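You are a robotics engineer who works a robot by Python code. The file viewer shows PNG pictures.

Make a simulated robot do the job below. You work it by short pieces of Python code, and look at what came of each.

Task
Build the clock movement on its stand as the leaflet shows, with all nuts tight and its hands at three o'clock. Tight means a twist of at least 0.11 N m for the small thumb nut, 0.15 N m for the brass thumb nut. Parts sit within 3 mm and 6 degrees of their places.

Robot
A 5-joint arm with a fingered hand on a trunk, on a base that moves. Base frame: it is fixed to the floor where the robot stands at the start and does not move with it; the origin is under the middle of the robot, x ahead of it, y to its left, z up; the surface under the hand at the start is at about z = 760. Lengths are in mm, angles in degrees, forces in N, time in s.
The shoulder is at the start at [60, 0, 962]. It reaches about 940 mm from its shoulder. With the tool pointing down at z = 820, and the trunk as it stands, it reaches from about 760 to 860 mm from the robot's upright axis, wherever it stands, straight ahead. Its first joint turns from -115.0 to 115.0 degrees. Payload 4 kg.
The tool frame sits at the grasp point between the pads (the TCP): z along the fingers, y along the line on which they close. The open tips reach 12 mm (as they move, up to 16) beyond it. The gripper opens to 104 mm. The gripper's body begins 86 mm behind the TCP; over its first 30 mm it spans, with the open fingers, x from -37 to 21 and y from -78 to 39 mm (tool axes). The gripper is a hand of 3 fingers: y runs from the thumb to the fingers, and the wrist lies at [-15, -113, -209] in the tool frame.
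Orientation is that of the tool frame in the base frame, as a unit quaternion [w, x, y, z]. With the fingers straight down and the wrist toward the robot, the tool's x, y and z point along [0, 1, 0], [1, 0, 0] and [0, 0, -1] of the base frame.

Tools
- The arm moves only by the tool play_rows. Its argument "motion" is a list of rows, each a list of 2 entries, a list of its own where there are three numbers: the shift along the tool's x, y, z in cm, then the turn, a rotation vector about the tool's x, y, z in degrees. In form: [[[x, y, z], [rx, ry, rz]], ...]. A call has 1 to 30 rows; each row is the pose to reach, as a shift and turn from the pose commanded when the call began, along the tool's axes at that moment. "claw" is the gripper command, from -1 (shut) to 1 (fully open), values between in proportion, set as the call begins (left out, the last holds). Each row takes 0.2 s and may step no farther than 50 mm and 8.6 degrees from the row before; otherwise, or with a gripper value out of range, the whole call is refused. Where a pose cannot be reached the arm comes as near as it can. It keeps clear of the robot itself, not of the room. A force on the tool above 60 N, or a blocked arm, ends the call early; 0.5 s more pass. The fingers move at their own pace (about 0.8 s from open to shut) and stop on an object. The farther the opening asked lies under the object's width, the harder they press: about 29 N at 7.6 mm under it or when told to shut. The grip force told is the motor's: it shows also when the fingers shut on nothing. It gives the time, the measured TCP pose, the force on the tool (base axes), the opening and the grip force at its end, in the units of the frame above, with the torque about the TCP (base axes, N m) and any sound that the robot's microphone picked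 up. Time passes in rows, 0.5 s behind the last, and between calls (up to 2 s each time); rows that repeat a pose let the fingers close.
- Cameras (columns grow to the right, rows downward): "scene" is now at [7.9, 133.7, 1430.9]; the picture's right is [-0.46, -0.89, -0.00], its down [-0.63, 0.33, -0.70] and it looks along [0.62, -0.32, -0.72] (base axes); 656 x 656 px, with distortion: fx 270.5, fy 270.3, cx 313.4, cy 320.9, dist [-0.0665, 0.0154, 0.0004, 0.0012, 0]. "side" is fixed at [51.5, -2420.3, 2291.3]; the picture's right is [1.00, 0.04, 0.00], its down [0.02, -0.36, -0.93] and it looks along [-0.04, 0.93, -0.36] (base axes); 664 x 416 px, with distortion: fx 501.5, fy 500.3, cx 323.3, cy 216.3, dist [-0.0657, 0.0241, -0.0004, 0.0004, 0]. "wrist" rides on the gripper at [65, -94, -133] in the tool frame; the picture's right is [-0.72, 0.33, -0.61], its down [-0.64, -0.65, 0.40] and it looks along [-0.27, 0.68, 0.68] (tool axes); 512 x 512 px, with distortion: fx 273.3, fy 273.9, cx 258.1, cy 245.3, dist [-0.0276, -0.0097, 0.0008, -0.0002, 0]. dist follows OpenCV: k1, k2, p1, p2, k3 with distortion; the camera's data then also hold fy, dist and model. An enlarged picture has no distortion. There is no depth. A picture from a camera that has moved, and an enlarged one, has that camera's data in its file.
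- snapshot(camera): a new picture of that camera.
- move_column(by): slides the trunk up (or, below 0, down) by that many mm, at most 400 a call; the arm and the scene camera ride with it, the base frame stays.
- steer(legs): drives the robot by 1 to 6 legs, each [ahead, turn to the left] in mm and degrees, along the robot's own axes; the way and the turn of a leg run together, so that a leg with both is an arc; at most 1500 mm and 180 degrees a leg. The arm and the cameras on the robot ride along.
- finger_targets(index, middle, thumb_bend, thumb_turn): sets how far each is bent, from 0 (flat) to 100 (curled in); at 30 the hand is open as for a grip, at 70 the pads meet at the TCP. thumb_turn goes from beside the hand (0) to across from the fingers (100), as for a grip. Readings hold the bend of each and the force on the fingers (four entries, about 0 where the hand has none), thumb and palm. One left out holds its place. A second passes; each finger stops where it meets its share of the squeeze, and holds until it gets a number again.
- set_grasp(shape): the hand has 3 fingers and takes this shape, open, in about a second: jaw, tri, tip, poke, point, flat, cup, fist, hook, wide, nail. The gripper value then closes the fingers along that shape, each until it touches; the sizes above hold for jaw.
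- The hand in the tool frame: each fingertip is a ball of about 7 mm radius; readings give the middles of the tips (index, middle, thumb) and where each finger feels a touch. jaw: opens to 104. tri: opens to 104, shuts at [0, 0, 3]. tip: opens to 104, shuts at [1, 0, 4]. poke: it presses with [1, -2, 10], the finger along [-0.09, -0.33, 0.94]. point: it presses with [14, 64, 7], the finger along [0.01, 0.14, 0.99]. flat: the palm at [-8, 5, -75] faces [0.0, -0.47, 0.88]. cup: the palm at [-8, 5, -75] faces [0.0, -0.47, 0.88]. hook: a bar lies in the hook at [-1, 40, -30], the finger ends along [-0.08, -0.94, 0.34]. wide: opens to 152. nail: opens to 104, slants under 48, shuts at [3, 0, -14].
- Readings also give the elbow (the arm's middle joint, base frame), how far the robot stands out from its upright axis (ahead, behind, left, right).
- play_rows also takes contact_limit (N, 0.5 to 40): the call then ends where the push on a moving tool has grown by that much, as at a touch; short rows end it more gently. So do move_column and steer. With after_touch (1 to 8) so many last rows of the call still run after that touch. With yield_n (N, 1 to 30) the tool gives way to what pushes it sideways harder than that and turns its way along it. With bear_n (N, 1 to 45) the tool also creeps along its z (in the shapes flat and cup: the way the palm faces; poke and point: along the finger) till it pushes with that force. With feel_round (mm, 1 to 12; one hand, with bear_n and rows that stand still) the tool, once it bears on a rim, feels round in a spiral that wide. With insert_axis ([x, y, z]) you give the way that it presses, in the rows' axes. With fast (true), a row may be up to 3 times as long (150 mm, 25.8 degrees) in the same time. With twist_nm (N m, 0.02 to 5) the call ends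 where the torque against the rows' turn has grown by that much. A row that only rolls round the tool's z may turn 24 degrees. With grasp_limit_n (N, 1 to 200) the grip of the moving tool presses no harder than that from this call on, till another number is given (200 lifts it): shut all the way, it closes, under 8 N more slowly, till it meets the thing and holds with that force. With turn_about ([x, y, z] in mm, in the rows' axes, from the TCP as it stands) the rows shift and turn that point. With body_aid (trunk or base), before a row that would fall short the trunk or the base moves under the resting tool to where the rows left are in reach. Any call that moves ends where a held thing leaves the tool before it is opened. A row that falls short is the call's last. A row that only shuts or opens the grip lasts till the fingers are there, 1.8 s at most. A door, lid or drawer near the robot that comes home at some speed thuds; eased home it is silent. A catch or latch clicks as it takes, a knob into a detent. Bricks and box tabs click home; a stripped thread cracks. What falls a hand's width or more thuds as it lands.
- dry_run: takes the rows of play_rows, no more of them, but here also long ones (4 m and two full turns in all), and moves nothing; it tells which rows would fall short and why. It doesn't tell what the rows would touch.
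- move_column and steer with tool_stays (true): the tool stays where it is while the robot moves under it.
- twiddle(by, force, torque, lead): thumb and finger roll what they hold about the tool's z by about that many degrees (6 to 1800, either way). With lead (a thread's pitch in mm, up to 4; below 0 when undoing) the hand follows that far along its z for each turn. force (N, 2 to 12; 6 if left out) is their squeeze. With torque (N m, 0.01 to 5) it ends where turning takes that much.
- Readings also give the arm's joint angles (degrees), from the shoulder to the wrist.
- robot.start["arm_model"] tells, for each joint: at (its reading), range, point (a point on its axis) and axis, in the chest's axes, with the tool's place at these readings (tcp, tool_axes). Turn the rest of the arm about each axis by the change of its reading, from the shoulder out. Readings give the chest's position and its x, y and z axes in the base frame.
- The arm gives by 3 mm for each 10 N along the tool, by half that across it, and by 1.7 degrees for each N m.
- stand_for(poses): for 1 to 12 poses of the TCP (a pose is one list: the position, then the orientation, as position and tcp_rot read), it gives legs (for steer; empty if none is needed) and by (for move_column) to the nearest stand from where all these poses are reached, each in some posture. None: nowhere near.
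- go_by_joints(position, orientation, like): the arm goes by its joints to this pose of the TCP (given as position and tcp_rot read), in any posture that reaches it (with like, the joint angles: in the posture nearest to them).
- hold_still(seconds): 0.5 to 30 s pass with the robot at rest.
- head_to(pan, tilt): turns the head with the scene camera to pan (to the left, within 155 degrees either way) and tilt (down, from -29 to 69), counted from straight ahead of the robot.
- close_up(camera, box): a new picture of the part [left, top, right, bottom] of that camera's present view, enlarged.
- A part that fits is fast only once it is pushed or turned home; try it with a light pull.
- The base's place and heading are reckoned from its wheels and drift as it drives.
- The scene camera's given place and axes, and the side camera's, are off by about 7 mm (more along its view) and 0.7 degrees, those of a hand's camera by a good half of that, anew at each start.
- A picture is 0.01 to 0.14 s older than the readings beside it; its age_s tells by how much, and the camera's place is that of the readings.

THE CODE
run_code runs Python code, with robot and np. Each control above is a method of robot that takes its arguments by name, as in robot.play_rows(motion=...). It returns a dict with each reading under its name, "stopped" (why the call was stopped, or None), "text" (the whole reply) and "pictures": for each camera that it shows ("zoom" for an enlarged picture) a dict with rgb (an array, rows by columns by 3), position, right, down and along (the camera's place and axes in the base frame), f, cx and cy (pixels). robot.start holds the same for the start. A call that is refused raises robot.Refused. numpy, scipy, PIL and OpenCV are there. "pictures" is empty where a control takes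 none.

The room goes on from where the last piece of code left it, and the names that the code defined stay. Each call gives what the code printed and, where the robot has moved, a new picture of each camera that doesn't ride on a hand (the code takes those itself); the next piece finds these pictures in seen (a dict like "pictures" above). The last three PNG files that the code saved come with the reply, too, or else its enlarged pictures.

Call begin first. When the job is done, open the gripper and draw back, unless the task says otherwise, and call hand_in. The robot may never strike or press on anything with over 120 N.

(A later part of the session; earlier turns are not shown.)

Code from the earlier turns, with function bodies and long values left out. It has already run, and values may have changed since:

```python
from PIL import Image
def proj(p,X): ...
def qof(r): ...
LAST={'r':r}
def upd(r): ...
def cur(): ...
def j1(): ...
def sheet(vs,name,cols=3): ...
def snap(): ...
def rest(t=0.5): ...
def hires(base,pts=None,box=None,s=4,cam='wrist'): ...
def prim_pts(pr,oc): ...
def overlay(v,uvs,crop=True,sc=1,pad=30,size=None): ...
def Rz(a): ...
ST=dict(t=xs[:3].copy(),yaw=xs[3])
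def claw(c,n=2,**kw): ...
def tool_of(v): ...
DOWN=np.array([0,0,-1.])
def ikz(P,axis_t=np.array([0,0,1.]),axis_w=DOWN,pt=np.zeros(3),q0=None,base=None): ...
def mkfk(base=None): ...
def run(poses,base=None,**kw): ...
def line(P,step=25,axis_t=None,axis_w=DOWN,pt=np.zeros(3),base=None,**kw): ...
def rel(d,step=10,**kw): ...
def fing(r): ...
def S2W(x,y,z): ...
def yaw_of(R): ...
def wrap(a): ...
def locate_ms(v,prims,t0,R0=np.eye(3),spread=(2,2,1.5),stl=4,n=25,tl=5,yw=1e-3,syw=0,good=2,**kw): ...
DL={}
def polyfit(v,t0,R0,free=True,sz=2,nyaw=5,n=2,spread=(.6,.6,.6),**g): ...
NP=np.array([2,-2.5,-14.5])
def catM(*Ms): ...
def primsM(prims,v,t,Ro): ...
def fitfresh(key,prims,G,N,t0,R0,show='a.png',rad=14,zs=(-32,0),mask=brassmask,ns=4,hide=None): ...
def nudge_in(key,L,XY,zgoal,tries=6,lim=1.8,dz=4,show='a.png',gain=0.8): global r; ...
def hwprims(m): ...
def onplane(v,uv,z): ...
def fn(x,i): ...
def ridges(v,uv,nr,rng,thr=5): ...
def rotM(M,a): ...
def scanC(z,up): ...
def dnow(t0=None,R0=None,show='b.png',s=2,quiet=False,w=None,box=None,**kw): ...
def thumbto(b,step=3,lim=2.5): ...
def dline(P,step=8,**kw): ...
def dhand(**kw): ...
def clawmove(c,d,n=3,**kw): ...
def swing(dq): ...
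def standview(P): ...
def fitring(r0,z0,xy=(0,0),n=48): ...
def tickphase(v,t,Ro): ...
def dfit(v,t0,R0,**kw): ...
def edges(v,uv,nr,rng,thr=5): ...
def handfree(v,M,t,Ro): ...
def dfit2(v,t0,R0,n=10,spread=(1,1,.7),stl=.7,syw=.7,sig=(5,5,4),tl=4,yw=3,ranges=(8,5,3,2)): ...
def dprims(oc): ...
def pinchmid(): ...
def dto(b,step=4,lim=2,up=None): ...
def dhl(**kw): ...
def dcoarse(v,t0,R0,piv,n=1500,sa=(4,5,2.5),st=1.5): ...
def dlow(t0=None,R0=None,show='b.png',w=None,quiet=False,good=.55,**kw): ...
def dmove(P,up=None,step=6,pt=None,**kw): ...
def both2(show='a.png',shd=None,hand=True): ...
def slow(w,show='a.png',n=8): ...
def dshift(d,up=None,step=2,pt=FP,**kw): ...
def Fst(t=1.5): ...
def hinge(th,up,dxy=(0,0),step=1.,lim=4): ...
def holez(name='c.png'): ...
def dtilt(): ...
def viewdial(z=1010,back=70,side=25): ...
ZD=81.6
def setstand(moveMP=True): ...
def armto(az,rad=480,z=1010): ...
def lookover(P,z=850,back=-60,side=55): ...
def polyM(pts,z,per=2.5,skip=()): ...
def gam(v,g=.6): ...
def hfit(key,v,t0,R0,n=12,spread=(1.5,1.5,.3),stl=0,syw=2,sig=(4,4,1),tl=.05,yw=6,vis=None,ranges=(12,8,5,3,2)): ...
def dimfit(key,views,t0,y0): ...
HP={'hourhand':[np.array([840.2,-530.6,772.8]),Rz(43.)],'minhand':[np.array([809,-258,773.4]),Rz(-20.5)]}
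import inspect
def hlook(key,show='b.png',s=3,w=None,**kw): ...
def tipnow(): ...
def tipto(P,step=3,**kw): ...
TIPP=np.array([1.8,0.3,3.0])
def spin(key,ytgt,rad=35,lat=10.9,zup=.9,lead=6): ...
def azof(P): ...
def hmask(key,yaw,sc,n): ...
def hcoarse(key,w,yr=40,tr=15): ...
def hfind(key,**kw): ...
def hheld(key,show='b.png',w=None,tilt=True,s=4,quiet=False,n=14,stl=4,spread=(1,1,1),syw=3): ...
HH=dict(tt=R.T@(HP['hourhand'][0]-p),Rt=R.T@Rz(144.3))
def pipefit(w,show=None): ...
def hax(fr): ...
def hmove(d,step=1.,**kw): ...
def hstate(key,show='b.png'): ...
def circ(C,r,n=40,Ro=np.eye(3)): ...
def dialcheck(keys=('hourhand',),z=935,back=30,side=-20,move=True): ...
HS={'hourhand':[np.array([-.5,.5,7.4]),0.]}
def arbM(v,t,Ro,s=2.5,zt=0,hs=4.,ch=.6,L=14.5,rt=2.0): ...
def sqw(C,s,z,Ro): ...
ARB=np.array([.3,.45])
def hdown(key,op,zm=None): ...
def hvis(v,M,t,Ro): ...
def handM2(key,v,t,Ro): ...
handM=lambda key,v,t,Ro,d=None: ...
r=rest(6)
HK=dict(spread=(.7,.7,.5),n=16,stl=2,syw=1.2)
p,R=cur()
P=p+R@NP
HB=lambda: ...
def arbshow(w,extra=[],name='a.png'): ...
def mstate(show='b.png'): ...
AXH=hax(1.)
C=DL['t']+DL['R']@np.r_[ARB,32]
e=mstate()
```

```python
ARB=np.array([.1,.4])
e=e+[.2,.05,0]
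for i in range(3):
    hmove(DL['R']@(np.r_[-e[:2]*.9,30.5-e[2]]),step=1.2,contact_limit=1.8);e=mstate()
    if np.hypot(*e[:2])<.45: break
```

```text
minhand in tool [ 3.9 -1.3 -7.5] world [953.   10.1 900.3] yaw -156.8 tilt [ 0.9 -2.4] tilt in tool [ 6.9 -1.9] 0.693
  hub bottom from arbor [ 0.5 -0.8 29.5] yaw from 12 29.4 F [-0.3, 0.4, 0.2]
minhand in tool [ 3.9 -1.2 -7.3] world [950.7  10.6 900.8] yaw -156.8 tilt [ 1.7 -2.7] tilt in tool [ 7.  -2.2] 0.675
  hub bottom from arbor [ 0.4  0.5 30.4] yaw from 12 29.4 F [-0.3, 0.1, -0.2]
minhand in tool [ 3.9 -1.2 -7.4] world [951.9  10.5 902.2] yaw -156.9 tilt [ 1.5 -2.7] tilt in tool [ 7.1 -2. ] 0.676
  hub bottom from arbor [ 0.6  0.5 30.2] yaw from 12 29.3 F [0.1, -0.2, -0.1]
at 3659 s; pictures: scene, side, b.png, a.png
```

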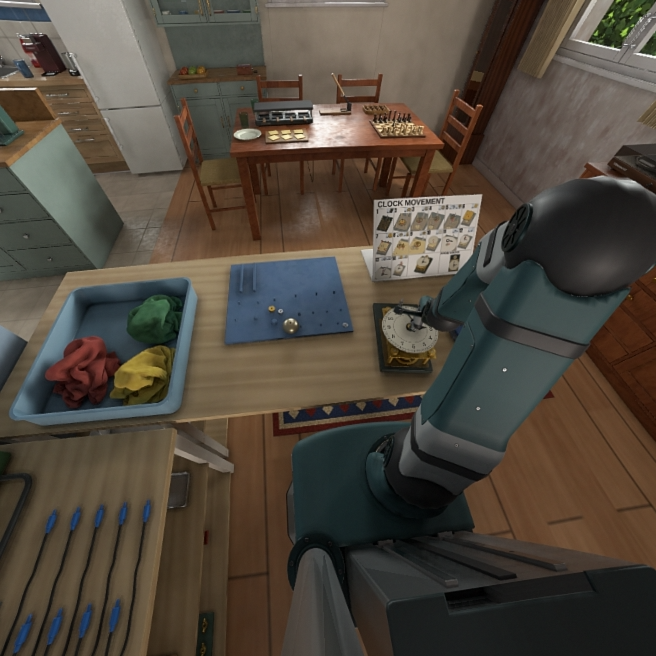

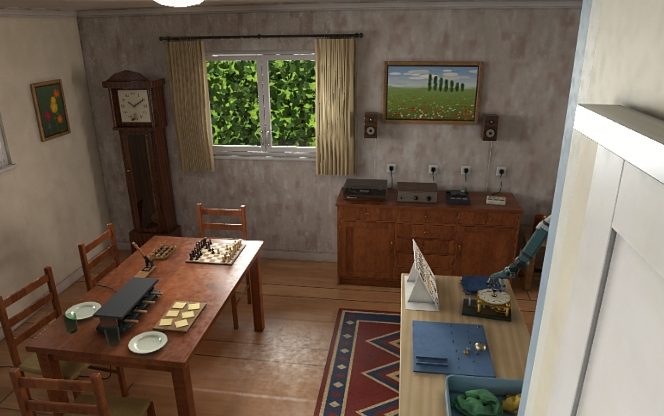

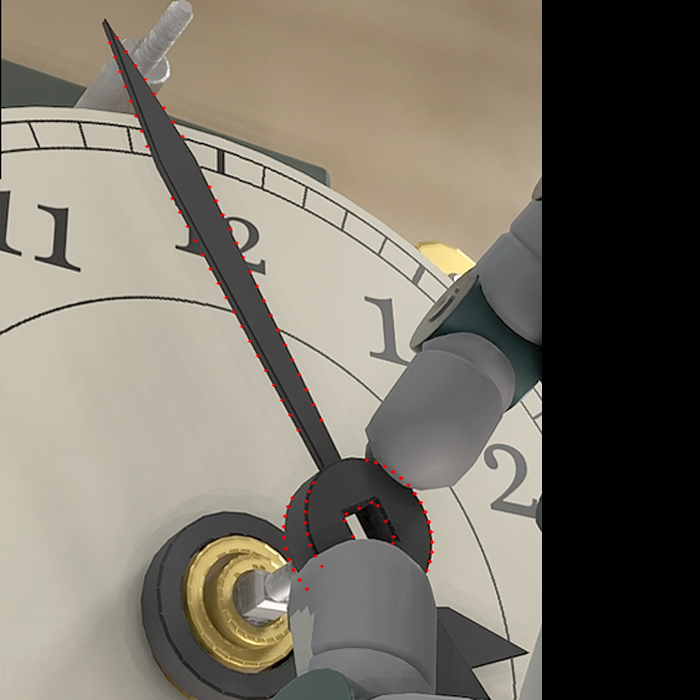

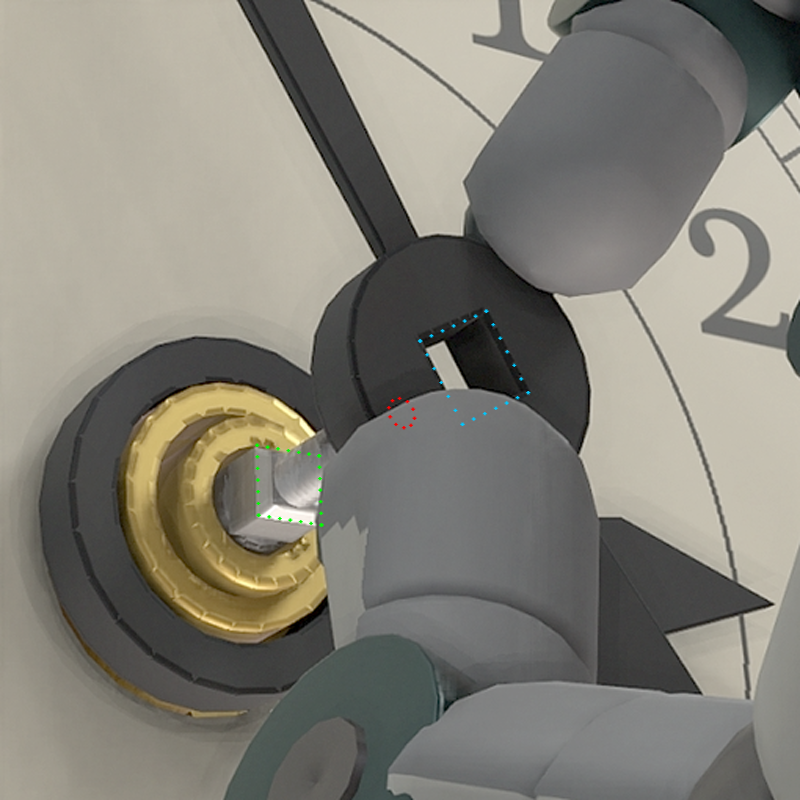

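```python
r=hmove(DL['R']@np.array([-.25,-.2,-8.]),step=.8,contact_limit=1.6);fing(r);e=mstate()
```

```text
STOP: stopped in row 11: the force on the tool changed by as much as was asked; the commanded pose now lies on the row's line, as far along as the tool got
  w 10.8 gf 4.2 ff [6.1, 0.0, 0.0, 0.0, 5.7, 0.0] tips [[2.7, 11.7, -12.9], [-8.6, -3.5, -56.5], [3.1, -15.4, -15.1]] F [-0.9, 0.7, 0.2] M [0.01, 0.01, 0.0] [('touch', [[2.2, 7.3, -6.9], None, [2.5, -10.0, -7.1]])]
minhand in tool [ 4.1 -1.1 -7.9] world [953.3  10.1 896. ] yaw -156.9 tilt [-0.4 -0.3] tilt in tool [5.8 0.3] 0.692
  hub bottom from arbor [-0.2 -1.1 24.9] yaw from 12 29.2 F [-0.9, 0.7, 0.2]
at 3661 s; pictures: scene, side, b.png, a.png
```

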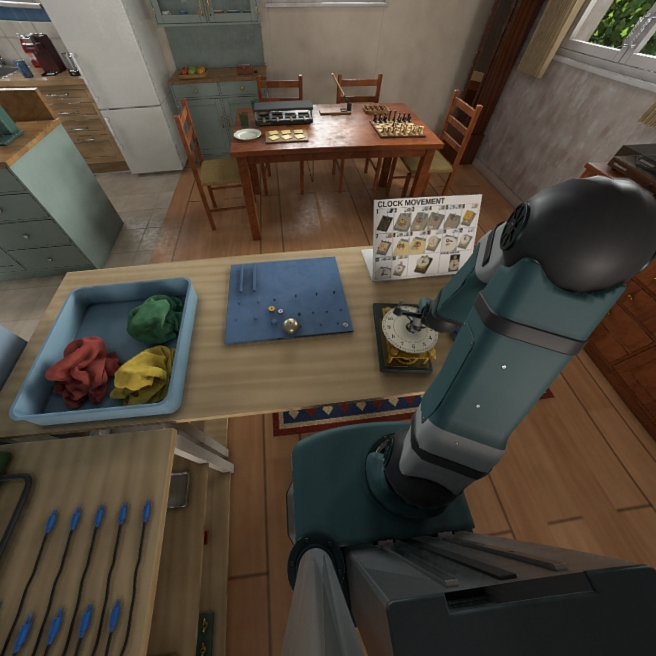

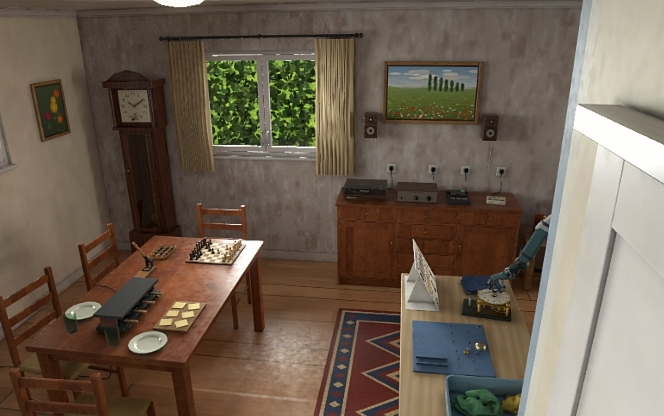

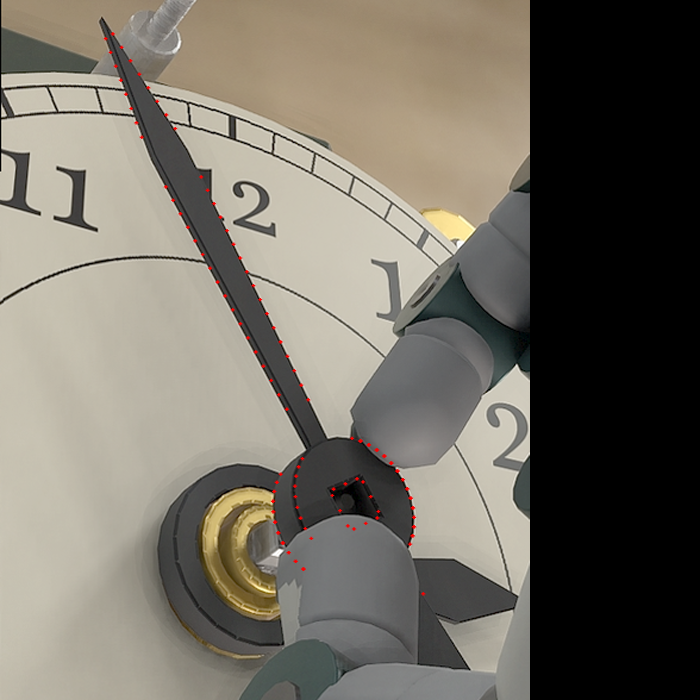

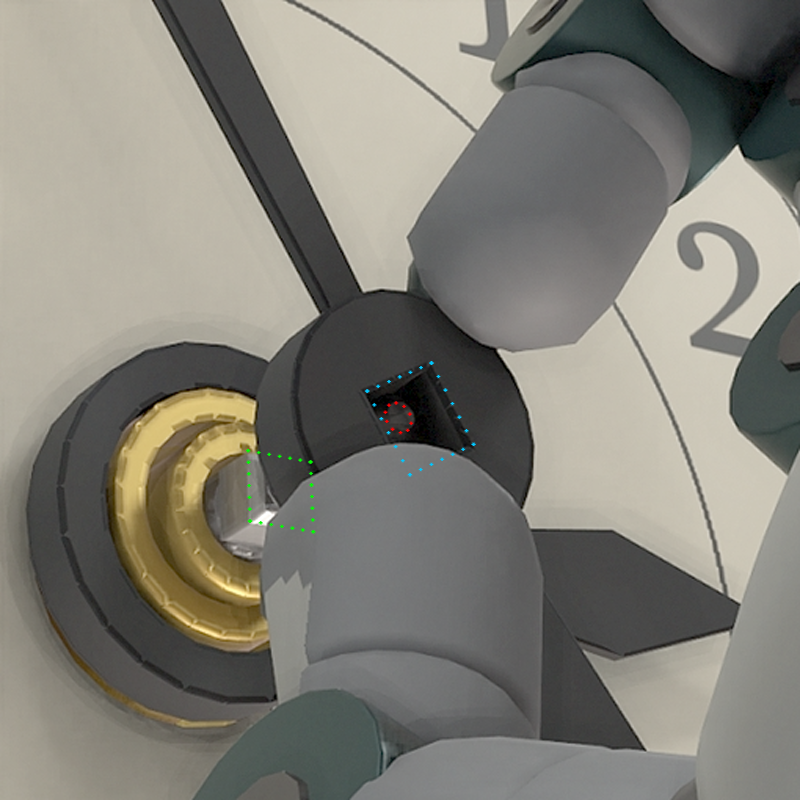

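```python
hmove(DL['R']@np.array([.1,.8,-.5]),step=.5,contact_limit=2.5)
for i in range(4):
    r=hmove([0,0,-min(6,e[2]-13)],step=.8,contact_limit=2.2);e=mstate()
    if e[2]<15.2: break
    hmove(DL['R']@np.r_[np.clip(-e[:2]*.7,-.8,.8),0],step=.5,contact_limit=2.5)
fing(LAST['r'])
```

```text
minhand in tool [ 4.  -0.9 -7.4] world [951.1   9.6 888.7] yaw -157.6 tilt [ 0.5 -2.6] tilt in tool [ 7.6 -1.7] 0.685
  hub bottom from arbor [-0.3  0.5 18.5] yaw from 12 28.6 F [0.5, 0.6, -0.4]
minhand in tool [ 3.5 -0.  -6.3] world [950.9  11.2 882.7] yaw -156.8 tilt [ 1.9 -4.2] tilt in tool [ 8.1 -3.2] 0.666
  hub bottom from arbor [ 1.4  0.9 11.8] yaw from 12 29.4 F [1.0, -0.3, 0.5]
  w 10.8 gf 5.1 ff [6.3, 0.1, 0.1, 0.0, 6.5, 0.1] tips [[2.7, 11.7, -12.9], [-8.6, -3.5, -56.5], [3.1, -15.4, -15.1]] F [1.0, -0.3, 0.5] M [0.03, 0.01, 0.01] [('touch', [[2.3, 6.9, -7.8], None, [1.8, -10.3, -7.5]])]
at 3666 s; pictures: scene, side, b.png, a.png
```

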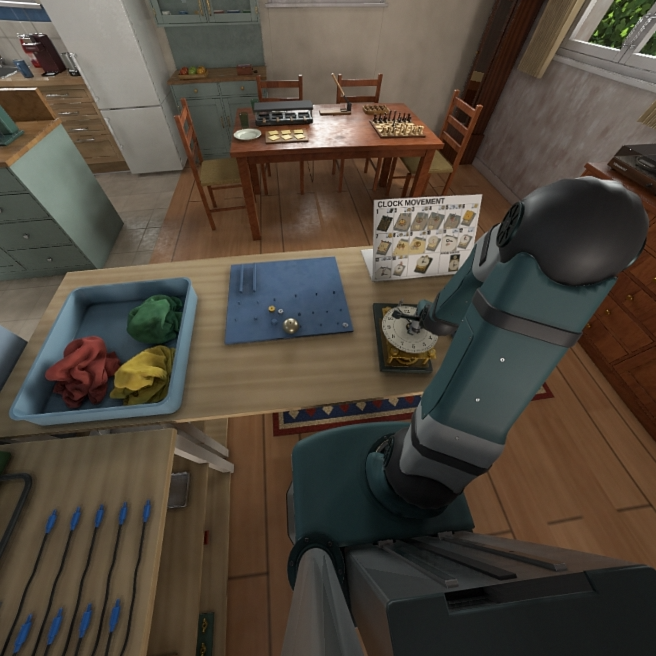

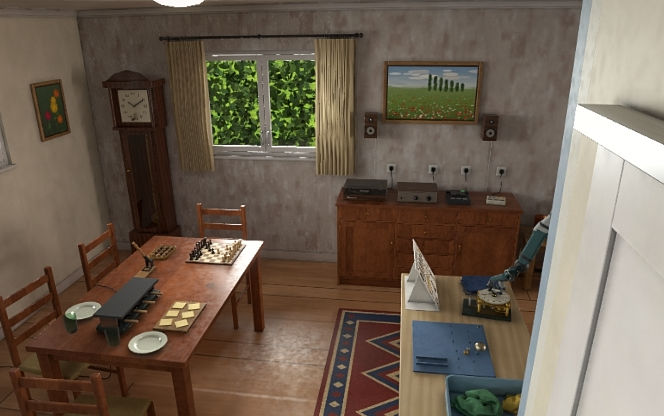

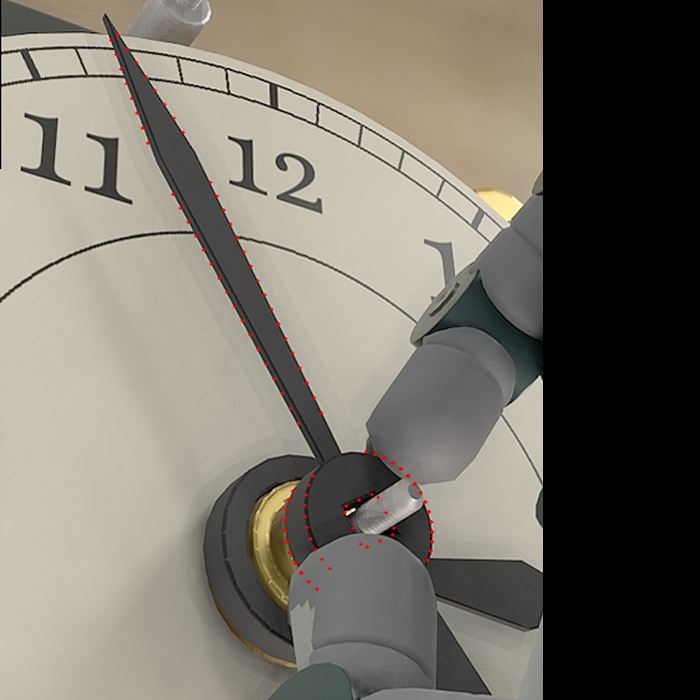

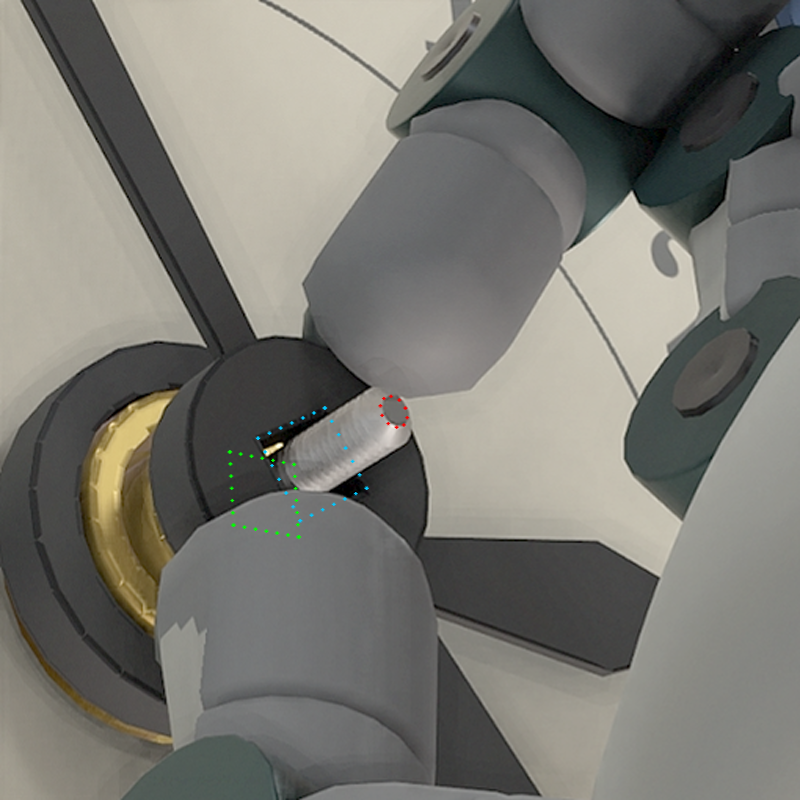

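```python
r=hmove([0,0,-1.5],step=.4,contact_limit=1.6);fing(r)
r=claw(-.42,5,grasp_limit_n=200);fing(r)
r=rel([0,0,35],step=5,contact_limit=3)
HS['minhand']=[np.array([.1,.4,19.8]),119.]
w=dialcheck(keys=('hourhand','minhand'),back=25,side=55)
```

```text
STOP: stopped in row 2: the force on the tool changed by as much as was asked; the commanded pose now lies on the row's line, as far along as the tool got
  w 10.8 gf 5.0 ff [6.4, 0.0, 0.1, 0.1, 6.4, 0.1] tips [[2.7, 11.7, -12.9], [-8.6, -3.5, -56.5], [3.1, -15.4, -15.1]] F [-0.1, 0.3, 0.7] M [0.0, -0.01, 0.02] [('touch', [[1.7, 6.8, -6.4], None, [1.9, -10.2, -7.0]])]
  w 30.0 gf 0.1 ff [0.1, 0.0, 0.0, 0.1, 0.1, 0.1] tips [[1.5, 23.0, -13.0], [-8.9, -3.1, -49.2], [1.4, -23.1, -14.5]] F [-0.9, -0.2, -0.8] M [0.01, 0.01, -0.03] []
dial [952.2  10.6 865.8] yaw 83.8 tilt [0.1 0.1] 0.838 tips [[68.6, 28.8, 82.2], [67.0, 0.8, 118.5], [49.1, -13.0, 83.9]]
hourhand [951.7  10.  874.1] yaw 83.5 tilt [-1.8  1.8] 0.615
   in dial [-0.7  0.4  8.3] yaw -0.3
minhand [950.9  10.3 884.9] yaw -162.7 tilt [-5.7 -6.8] 0.828
   in dial [-0.6  1.3 19.1] yaw 113.5
at 3672 s; pictures: scene, side, h.png, m.png, a.png
```

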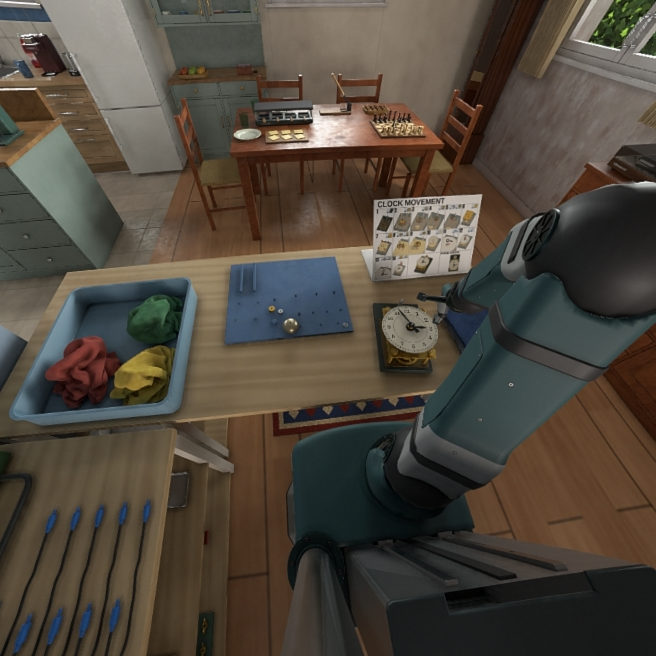

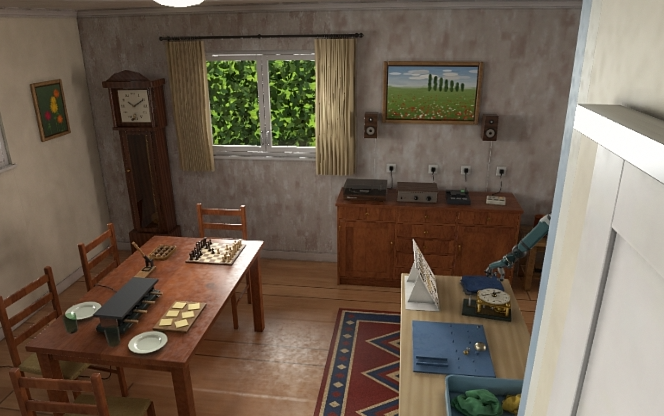

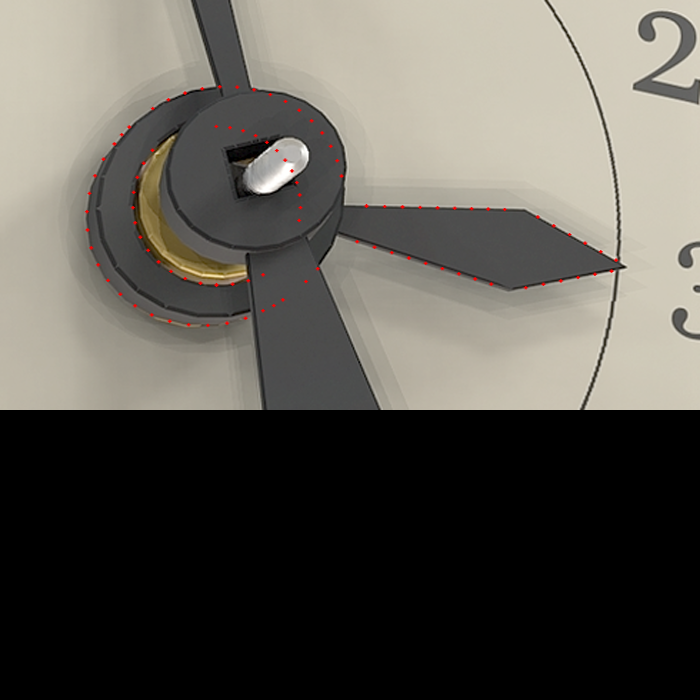

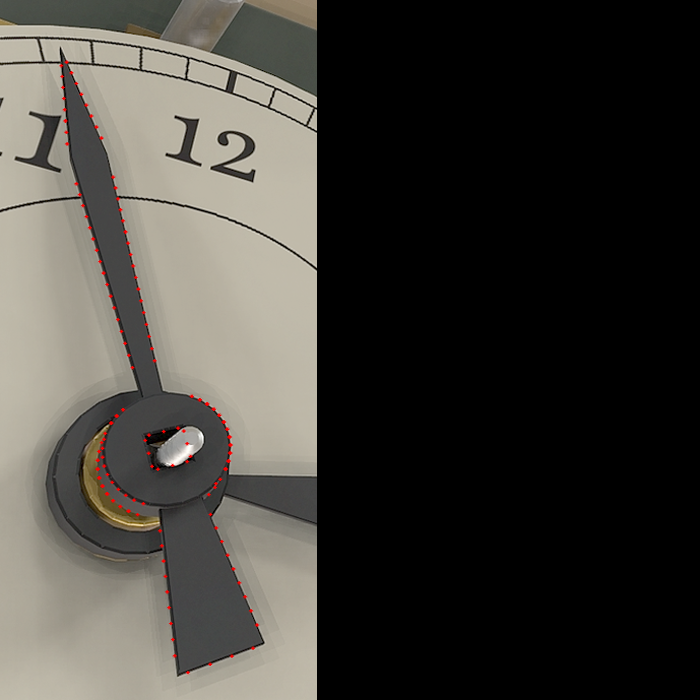

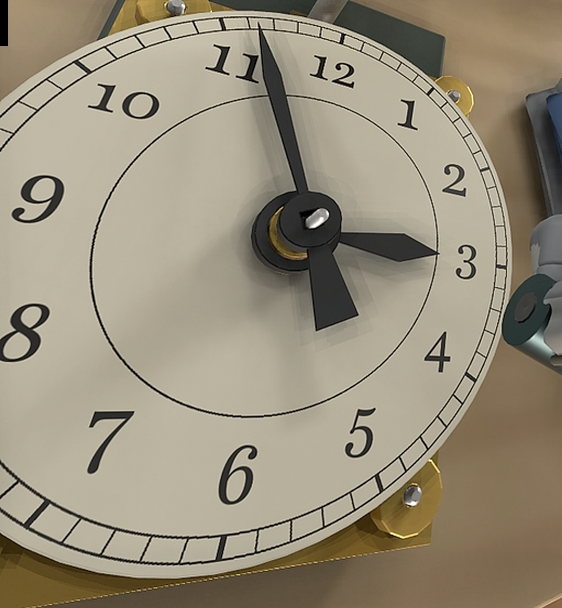

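```python
r=upd(robot.set_grasp(shape='poke'));fing(r)
D0=DL['t'].copy();RD=Rz(yaw_of(DL['R']))
def bp(dl,rad=45,lat=9.6,z=12): return D0+RD@(np.r_[ARB,0]+Rz(90+dl)@[rad,lat,z])
line(bp(23.5,lat=17,z=60),pt=TIPP,step=15);line(bp(23.5,lat=17,z=20),pt=TIPP,step=8,contact_limit=2)
def mlook(show='m.png'):
    w=snap();dnow(w=w,show=None,quiet=True,n=8,spread=(1,1,1),stl=.3,syw=1,tl=1,sig=(10,10,3),ranges=(9,5,3,2))
    hlook('minhand',w=w,show=show,s=4,n=30,spread=(.7,.7,1.5),stl=3,tl=8,sig=(2,2,4),syw=3,yw=15)
    t,Ro=HP['minhand'];p,R=tool_of(w);print('   in dial',((t-DL['t'])@DL['R']).round(1),'from 12: %.1f'%wrap(yaw_of(Ro)-yaw_of(DL['R'])-90),'tip in dial',((p+R@TIPP-DL['t'])@DL['R']).round(1),LAST['r']['ft_force'])
mlook();print((bp(23.5,lat=17,z=20)-D0)@RD)
```

```text
w 0.0 gf 0.1 ff [0.0, 0.0, 0.0, 0.0, 0.1, 0.1] tips [[1.6, 5.5, 5.3], [-8.2, -3.2, -44.0], [12.5, 1.2, -37.2]] F [0.0, 0.3, 0.2] M [-0.05, -0.01, 0.06] []
minhand [950.9   9.5 883.8] yaw -163.3 tilt [-6.3 -4.7] 0.401
   in dial [-0.7  1.3 19.1] from 12: 22.9 tip in dial [-34.2  33.2  21.8] [0.2, 0.2, -0.1]
[-33.43  34.89  20.  ]
at 3678 s; pictures: scene, side, m.png
```

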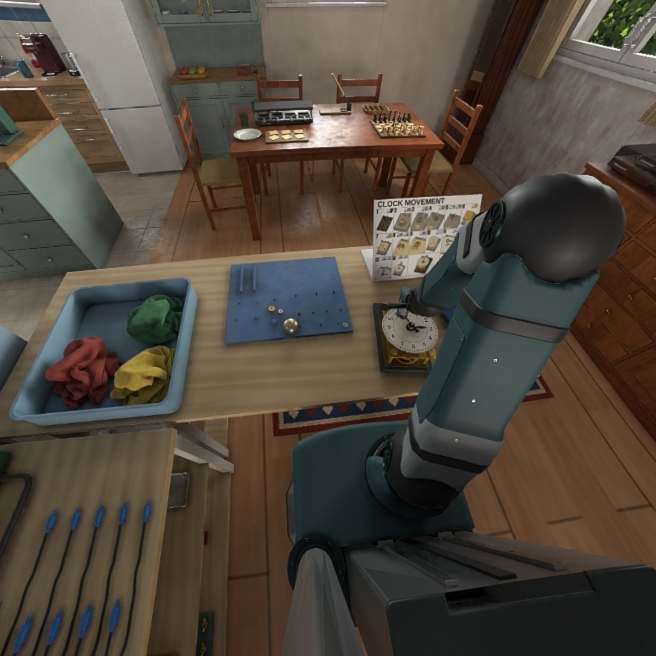

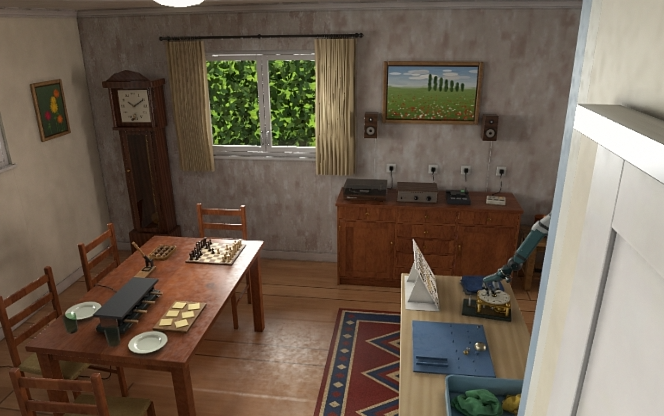

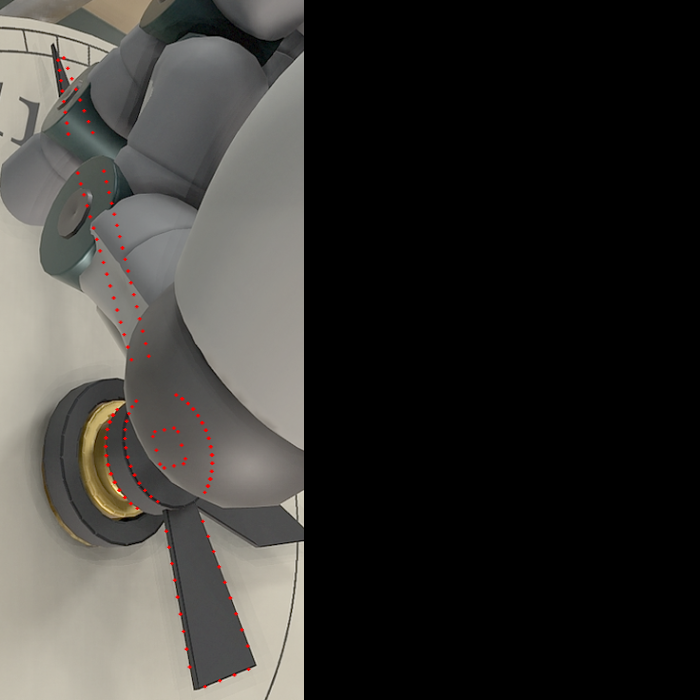

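```python
fing(rest(.5))
def sweep(d0,d1,z=12.5,lat=9.6,rad=45,lim=1.8):
    q=qof(LAST['r']);F=mkfk(None);poses=[]
    for dl in np.linspace(d0,d1,max(2,int(abs(d1-d0)/1.3)+1)):
        q=ikz(bp(dl,rad,lat,z),np.array([0,0,1.]),DOWN,TIPP,q,None);poses.append(F(q))
    return run(poses+[poses[-1]],contact_limit=lim)
line(bp(23.5,lat=17,z=12.5),pt=TIPP,step=2,contact_limit=1.8);line(bp(26,z=12.5),pt=TIPP,step=1.5,contact_limit=1.8)
r=sweep(25,7);fing(r);mlook()
```

```text
w 0.0 gf 0.0 ff [0.0, 0.0, 0.1, 0.0, 0.0, 0.0] tips [[2.4, -0.2, 3.5], [-8.8, -3.9, -46.8], [6.8, -4.3, -40.7]] F [0.6, -0.4, 0.2] M [0.01, 0.01, -0.02] []
  w 0.0 gf 0.0 ff [0.0, 0.0, 0.0, 0.0, 0.0, 0.0] tips [[2.4, -0.2, 3.5], [-8.8, -3.9, -46.8], [6.8, -4.3, -40.7]] F [1.0, 0.2, -0.4] M [0.0, -0.01, -0.03] []
minhand [951.7  10.6 880. ] yaw -165.2 tilt [-0.   1.4] 0.427
   in dial [ 0.3  0.7 14.4] from 12: 21.0 tip in dial [-14.7  45.9  12.7] [1.0, 0.2, -0.4]
at 3684 s; pictures: scene, side, m.png
```

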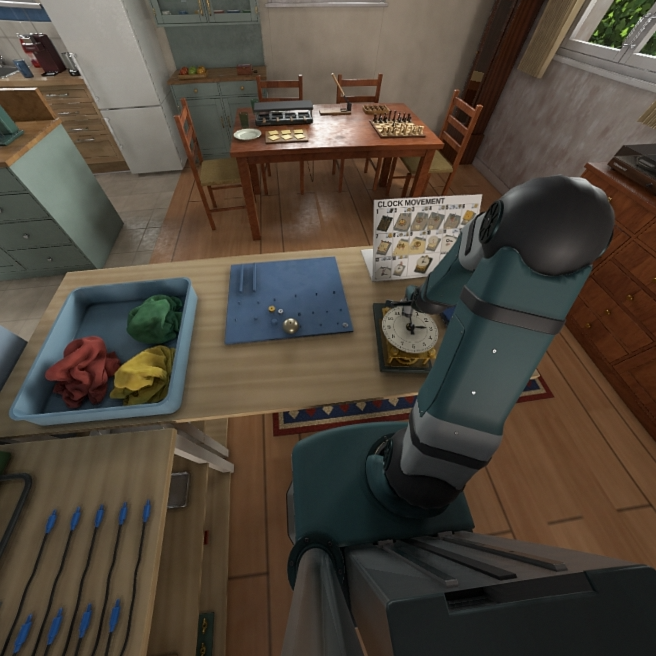

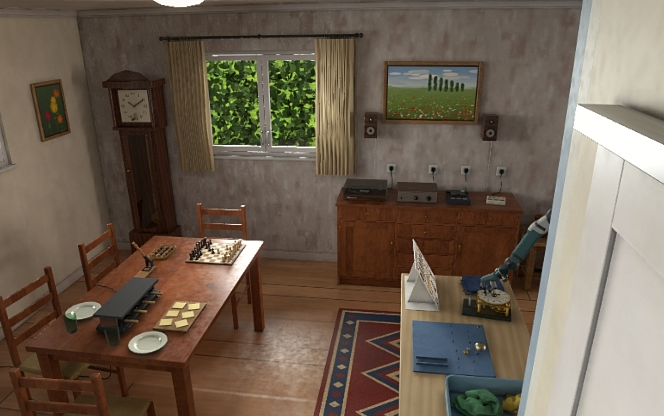

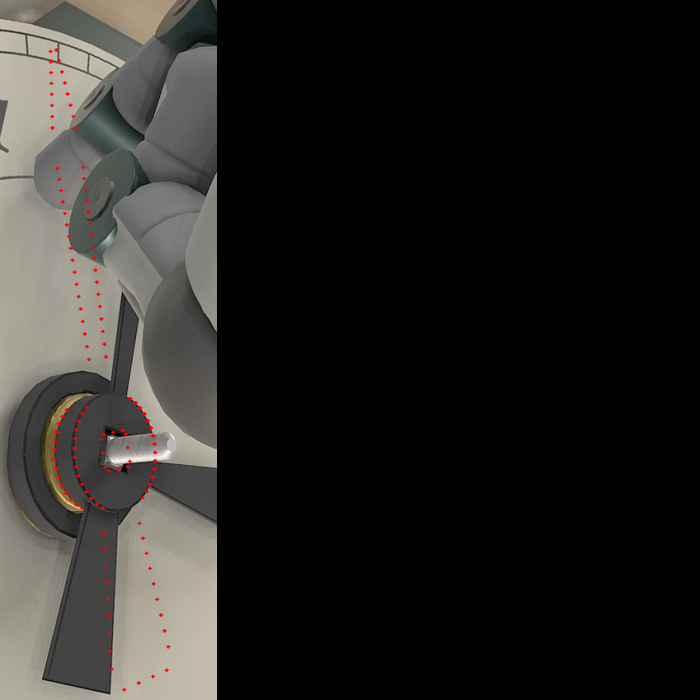

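```python
line(bp(7,lat=15,z=13),pt=TIPP,step=2);line(bp(7,lat=15,z=60),pt=TIPP,step=8)
HS['minhand']=[np.array([.1,.4,14.8]),92.]
w=dialcheck(keys=('hourhand','minhand'),back=25,side=55)
```

```text
dial [952.6  10.3 865.8] yaw 83.9 tilt [0.1 0.1] 0.829 tips [[58.3, 10.5, 64.8], [66.7, 2.7, 115.2], [52.4, 8.8, 109.0]]
hourhand [952.    9.8 874. ] yaw 83.5 tilt [0.1 1.5] 0.671
   in dial [-0.7  0.5  8.1] yaw -0.5
minhand [952.3  10.  883.1] yaw 171.2 tilt [-2.1 -1.3] 0.621
   in dial [-0.4  0.3 17.3] yaw 87.3
at 3689 s; pictures: scene, side, h.png, m.png, a.png
```

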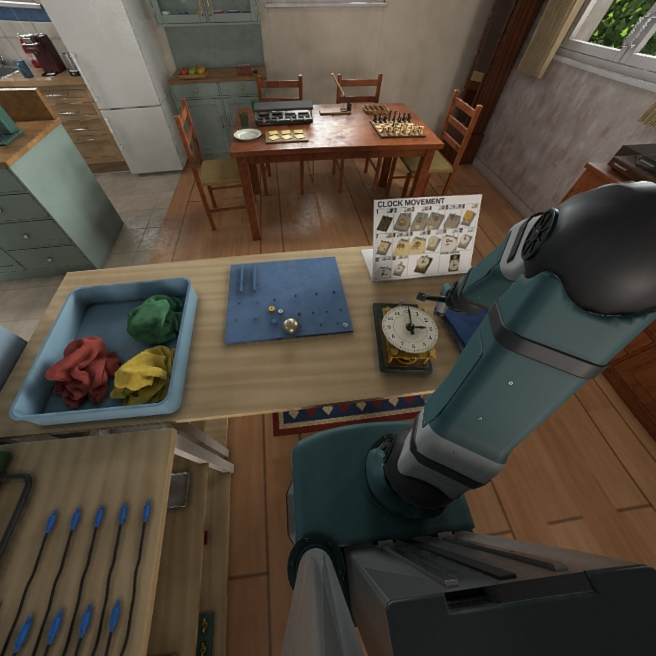

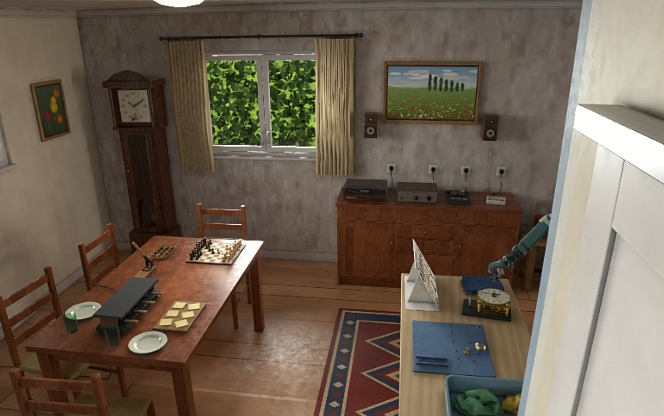

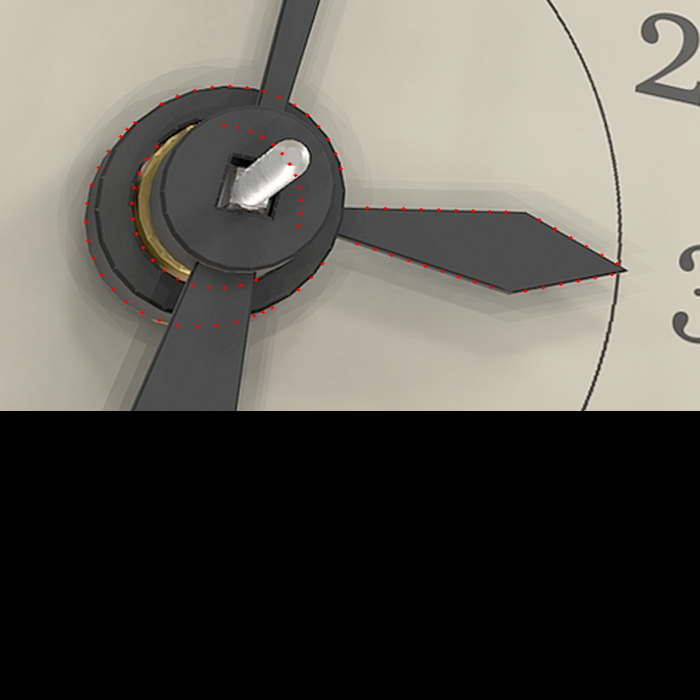

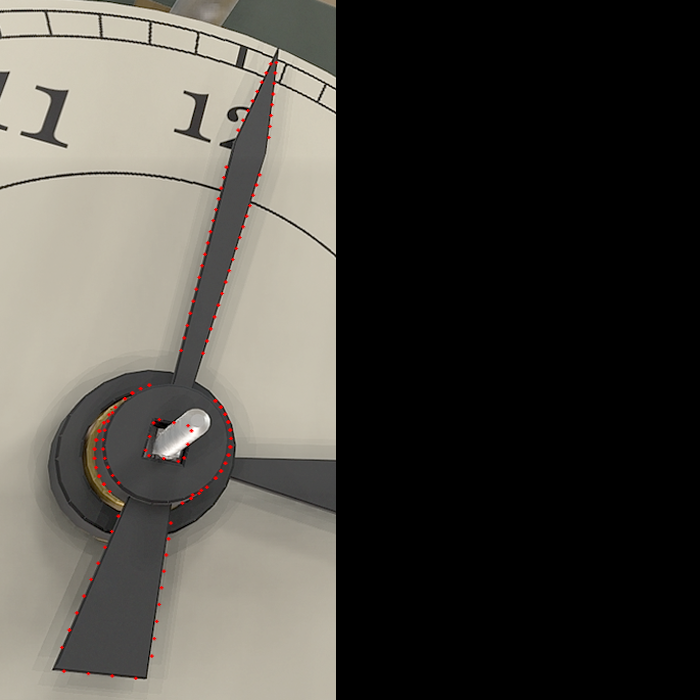

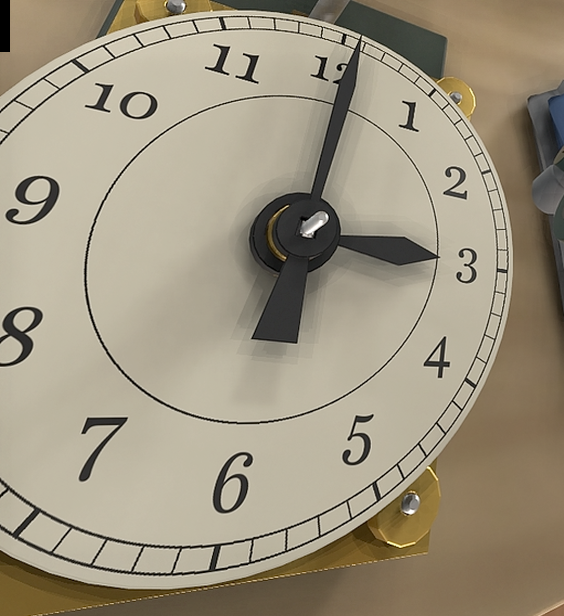

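```python
C=DL['t']+DL['R']@np.r_[ARB,0];v1=gam(hires(w,[C+[a,b,c] for a in(-13,13) for b in(-13,13) for c in(5,30)],s=6),.5)
im1=overlay(v1,[proj(v1,circ(C+[0,0,15.],8.9)),proj(v1,sqw(C,2.5,13.4,DL['R']))],size=600,pad=40)
d=ST['t'][:2]-j1()[:2];d/=np.linalg.norm(d);n=np.array([d[1],-d[0]])
line([*(ST['t'][:2]+10*d+20*n),925],step=12);line([*(ST['t'][:2]+0*d+30*n),900],step=8,contact_limit=2)
w=snap();dnow(w=w,show=None,quiet=True,n=8,spread=(1,1,1),stl=.3,syw=1,tl=1,sig=(10,10,3),ranges=(9,5,3,2))
HP['minhand']=[DL['t']+DL['R']@[.1,.4,14.8],DL['R']@Rz(87.3)];hlook('minhand',w=w,show='m.png',s=4,n=30,spread=(.5,.5,1),stl=2,tl=4,sig=(1,1,4),syw=1,vis=hvis)
t,Ro=HP['minhand'];print(((t-DL['t'])@DL['R']).round(1),'%.1f'%wrap(yaw_of(Ro)-yaw_of(DL['R'])-90),((w['position']-DL['t'])@DL['R']).round())
C=DL['t']+DL['R']@np.r_[ARB,0];v2=gam(hires(w,[C+[a,b,c] for a in(-13,13) for b in(-13,13) for c in(0,30)],s=6),.5)
im2=overlay(v2,[proj(v2,circ(C+[0,0,15.],8.9)),proj(v2,sqw(C,2.5,13.4,DL['R']))],size=600,pad=70);sheet([im1,im2],'a.png',2)
```

```text
minhand [951.2  11.2 878.9] yaw 171.8 tilt [ 0.2 -2.1] 0.749
[ 0.5  1.  13.6] -2.1 [-69. -70. 163.]
at 3692 s; pictures: scene, side, m.png, a.png
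```

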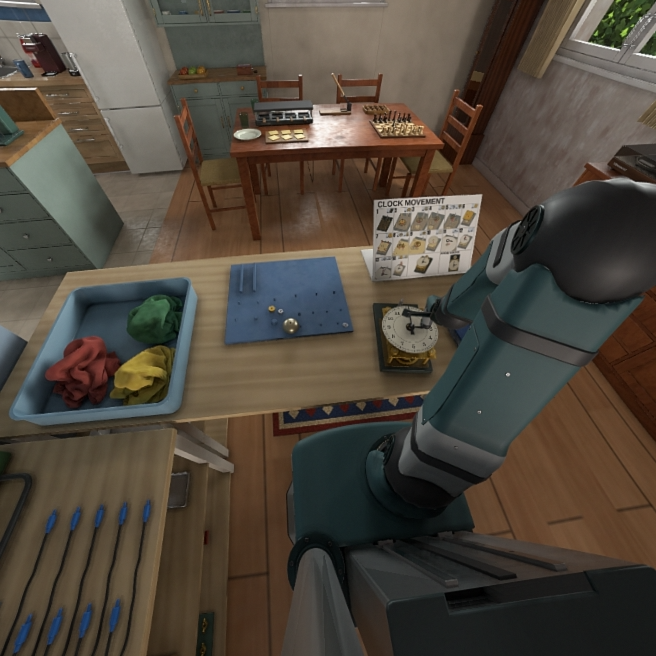

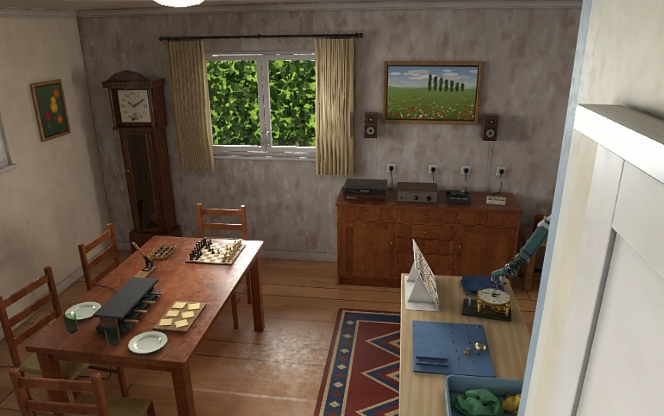

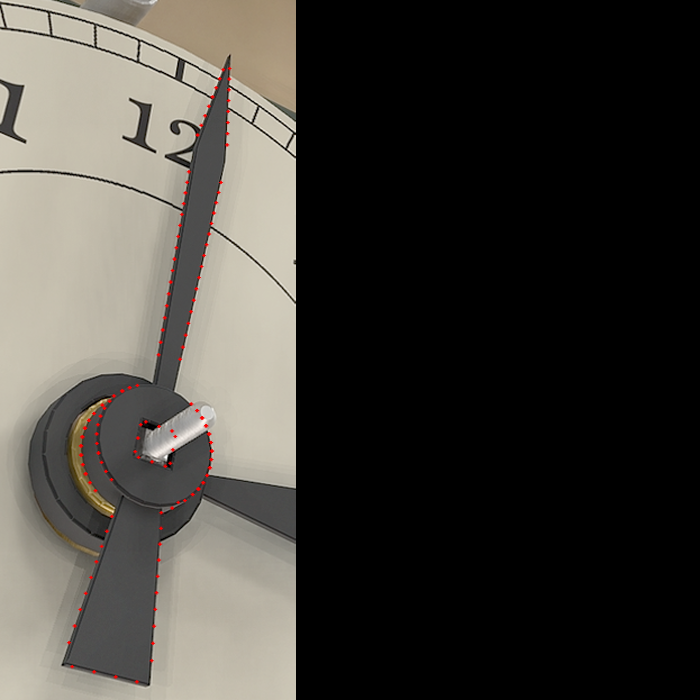

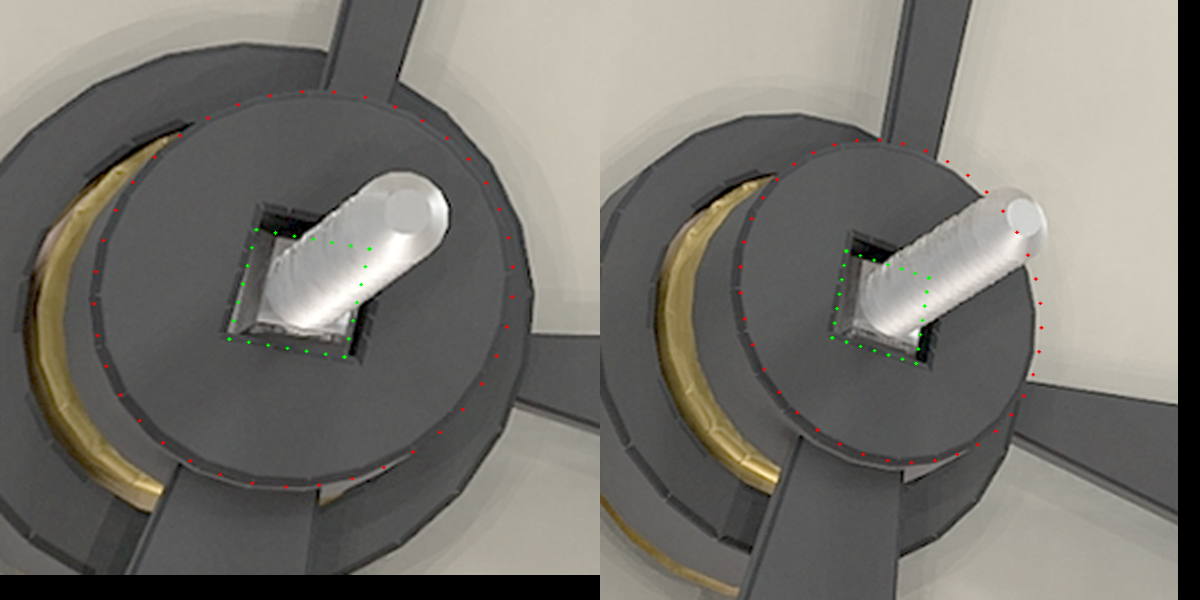

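```python
p,R=cur();line([p[0],p[1],935],step=10);line([900,-150,935],step=20)
r=upd(robot.set_grasp(shape='nail'));claw(27/52-1,4,grasp_limit_n=200)
P=np.array([866,-168,772.]);line(P+[0,0,60],pt=NP,step=15);line(P+[0,0,26],pt=NP,step=8,contact_limit=3)
w=snap();v=hires(w,[P+[a,b,c] for a in(-18,18) for b in(-18,18) for c in(-5,3)],s=6)
Image.fromarray(overlay(gam(v,.7),[proj(v,circ(P,9)),proj(v,circ(P,2.4,12))],size=900,crop=False)).save('a.png')
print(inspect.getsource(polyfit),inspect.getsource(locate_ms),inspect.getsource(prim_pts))
```

```text
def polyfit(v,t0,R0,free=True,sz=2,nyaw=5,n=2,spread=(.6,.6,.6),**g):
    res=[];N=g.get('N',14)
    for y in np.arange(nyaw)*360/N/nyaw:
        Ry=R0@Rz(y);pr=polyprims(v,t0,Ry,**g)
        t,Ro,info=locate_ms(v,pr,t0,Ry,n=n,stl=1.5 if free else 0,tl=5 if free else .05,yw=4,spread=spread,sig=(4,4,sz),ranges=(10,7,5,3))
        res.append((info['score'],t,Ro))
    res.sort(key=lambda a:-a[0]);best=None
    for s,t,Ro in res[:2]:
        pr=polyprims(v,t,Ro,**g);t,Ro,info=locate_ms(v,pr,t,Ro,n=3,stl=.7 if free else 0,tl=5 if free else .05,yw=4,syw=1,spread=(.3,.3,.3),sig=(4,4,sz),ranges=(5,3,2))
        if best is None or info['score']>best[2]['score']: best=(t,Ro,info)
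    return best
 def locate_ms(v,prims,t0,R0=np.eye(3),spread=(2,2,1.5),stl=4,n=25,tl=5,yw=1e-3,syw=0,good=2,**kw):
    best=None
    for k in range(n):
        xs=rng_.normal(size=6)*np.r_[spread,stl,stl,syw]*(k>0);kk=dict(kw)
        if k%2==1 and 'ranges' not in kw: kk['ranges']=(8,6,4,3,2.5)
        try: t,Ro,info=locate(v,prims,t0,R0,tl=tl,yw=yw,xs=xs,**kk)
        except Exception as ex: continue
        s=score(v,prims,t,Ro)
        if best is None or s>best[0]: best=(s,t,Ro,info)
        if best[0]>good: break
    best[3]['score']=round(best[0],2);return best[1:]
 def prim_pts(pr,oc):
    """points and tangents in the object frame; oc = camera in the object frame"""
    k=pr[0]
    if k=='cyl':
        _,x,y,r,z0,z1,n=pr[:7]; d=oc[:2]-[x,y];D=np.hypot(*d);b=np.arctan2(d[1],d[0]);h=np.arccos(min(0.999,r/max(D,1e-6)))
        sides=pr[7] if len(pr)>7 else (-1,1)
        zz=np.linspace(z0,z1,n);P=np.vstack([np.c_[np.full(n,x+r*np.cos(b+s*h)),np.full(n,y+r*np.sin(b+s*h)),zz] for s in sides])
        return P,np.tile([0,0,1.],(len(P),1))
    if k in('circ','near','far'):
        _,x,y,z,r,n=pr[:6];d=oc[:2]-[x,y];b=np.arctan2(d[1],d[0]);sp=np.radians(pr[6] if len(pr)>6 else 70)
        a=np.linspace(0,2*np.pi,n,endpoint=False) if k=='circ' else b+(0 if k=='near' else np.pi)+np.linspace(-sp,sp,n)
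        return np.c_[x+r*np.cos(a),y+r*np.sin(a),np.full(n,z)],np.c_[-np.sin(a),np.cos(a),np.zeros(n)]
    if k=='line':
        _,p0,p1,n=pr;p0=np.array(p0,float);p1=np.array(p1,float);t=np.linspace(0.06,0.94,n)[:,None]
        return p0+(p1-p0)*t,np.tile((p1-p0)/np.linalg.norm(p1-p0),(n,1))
at 3703 s; pictures: scene, side, a.png
```

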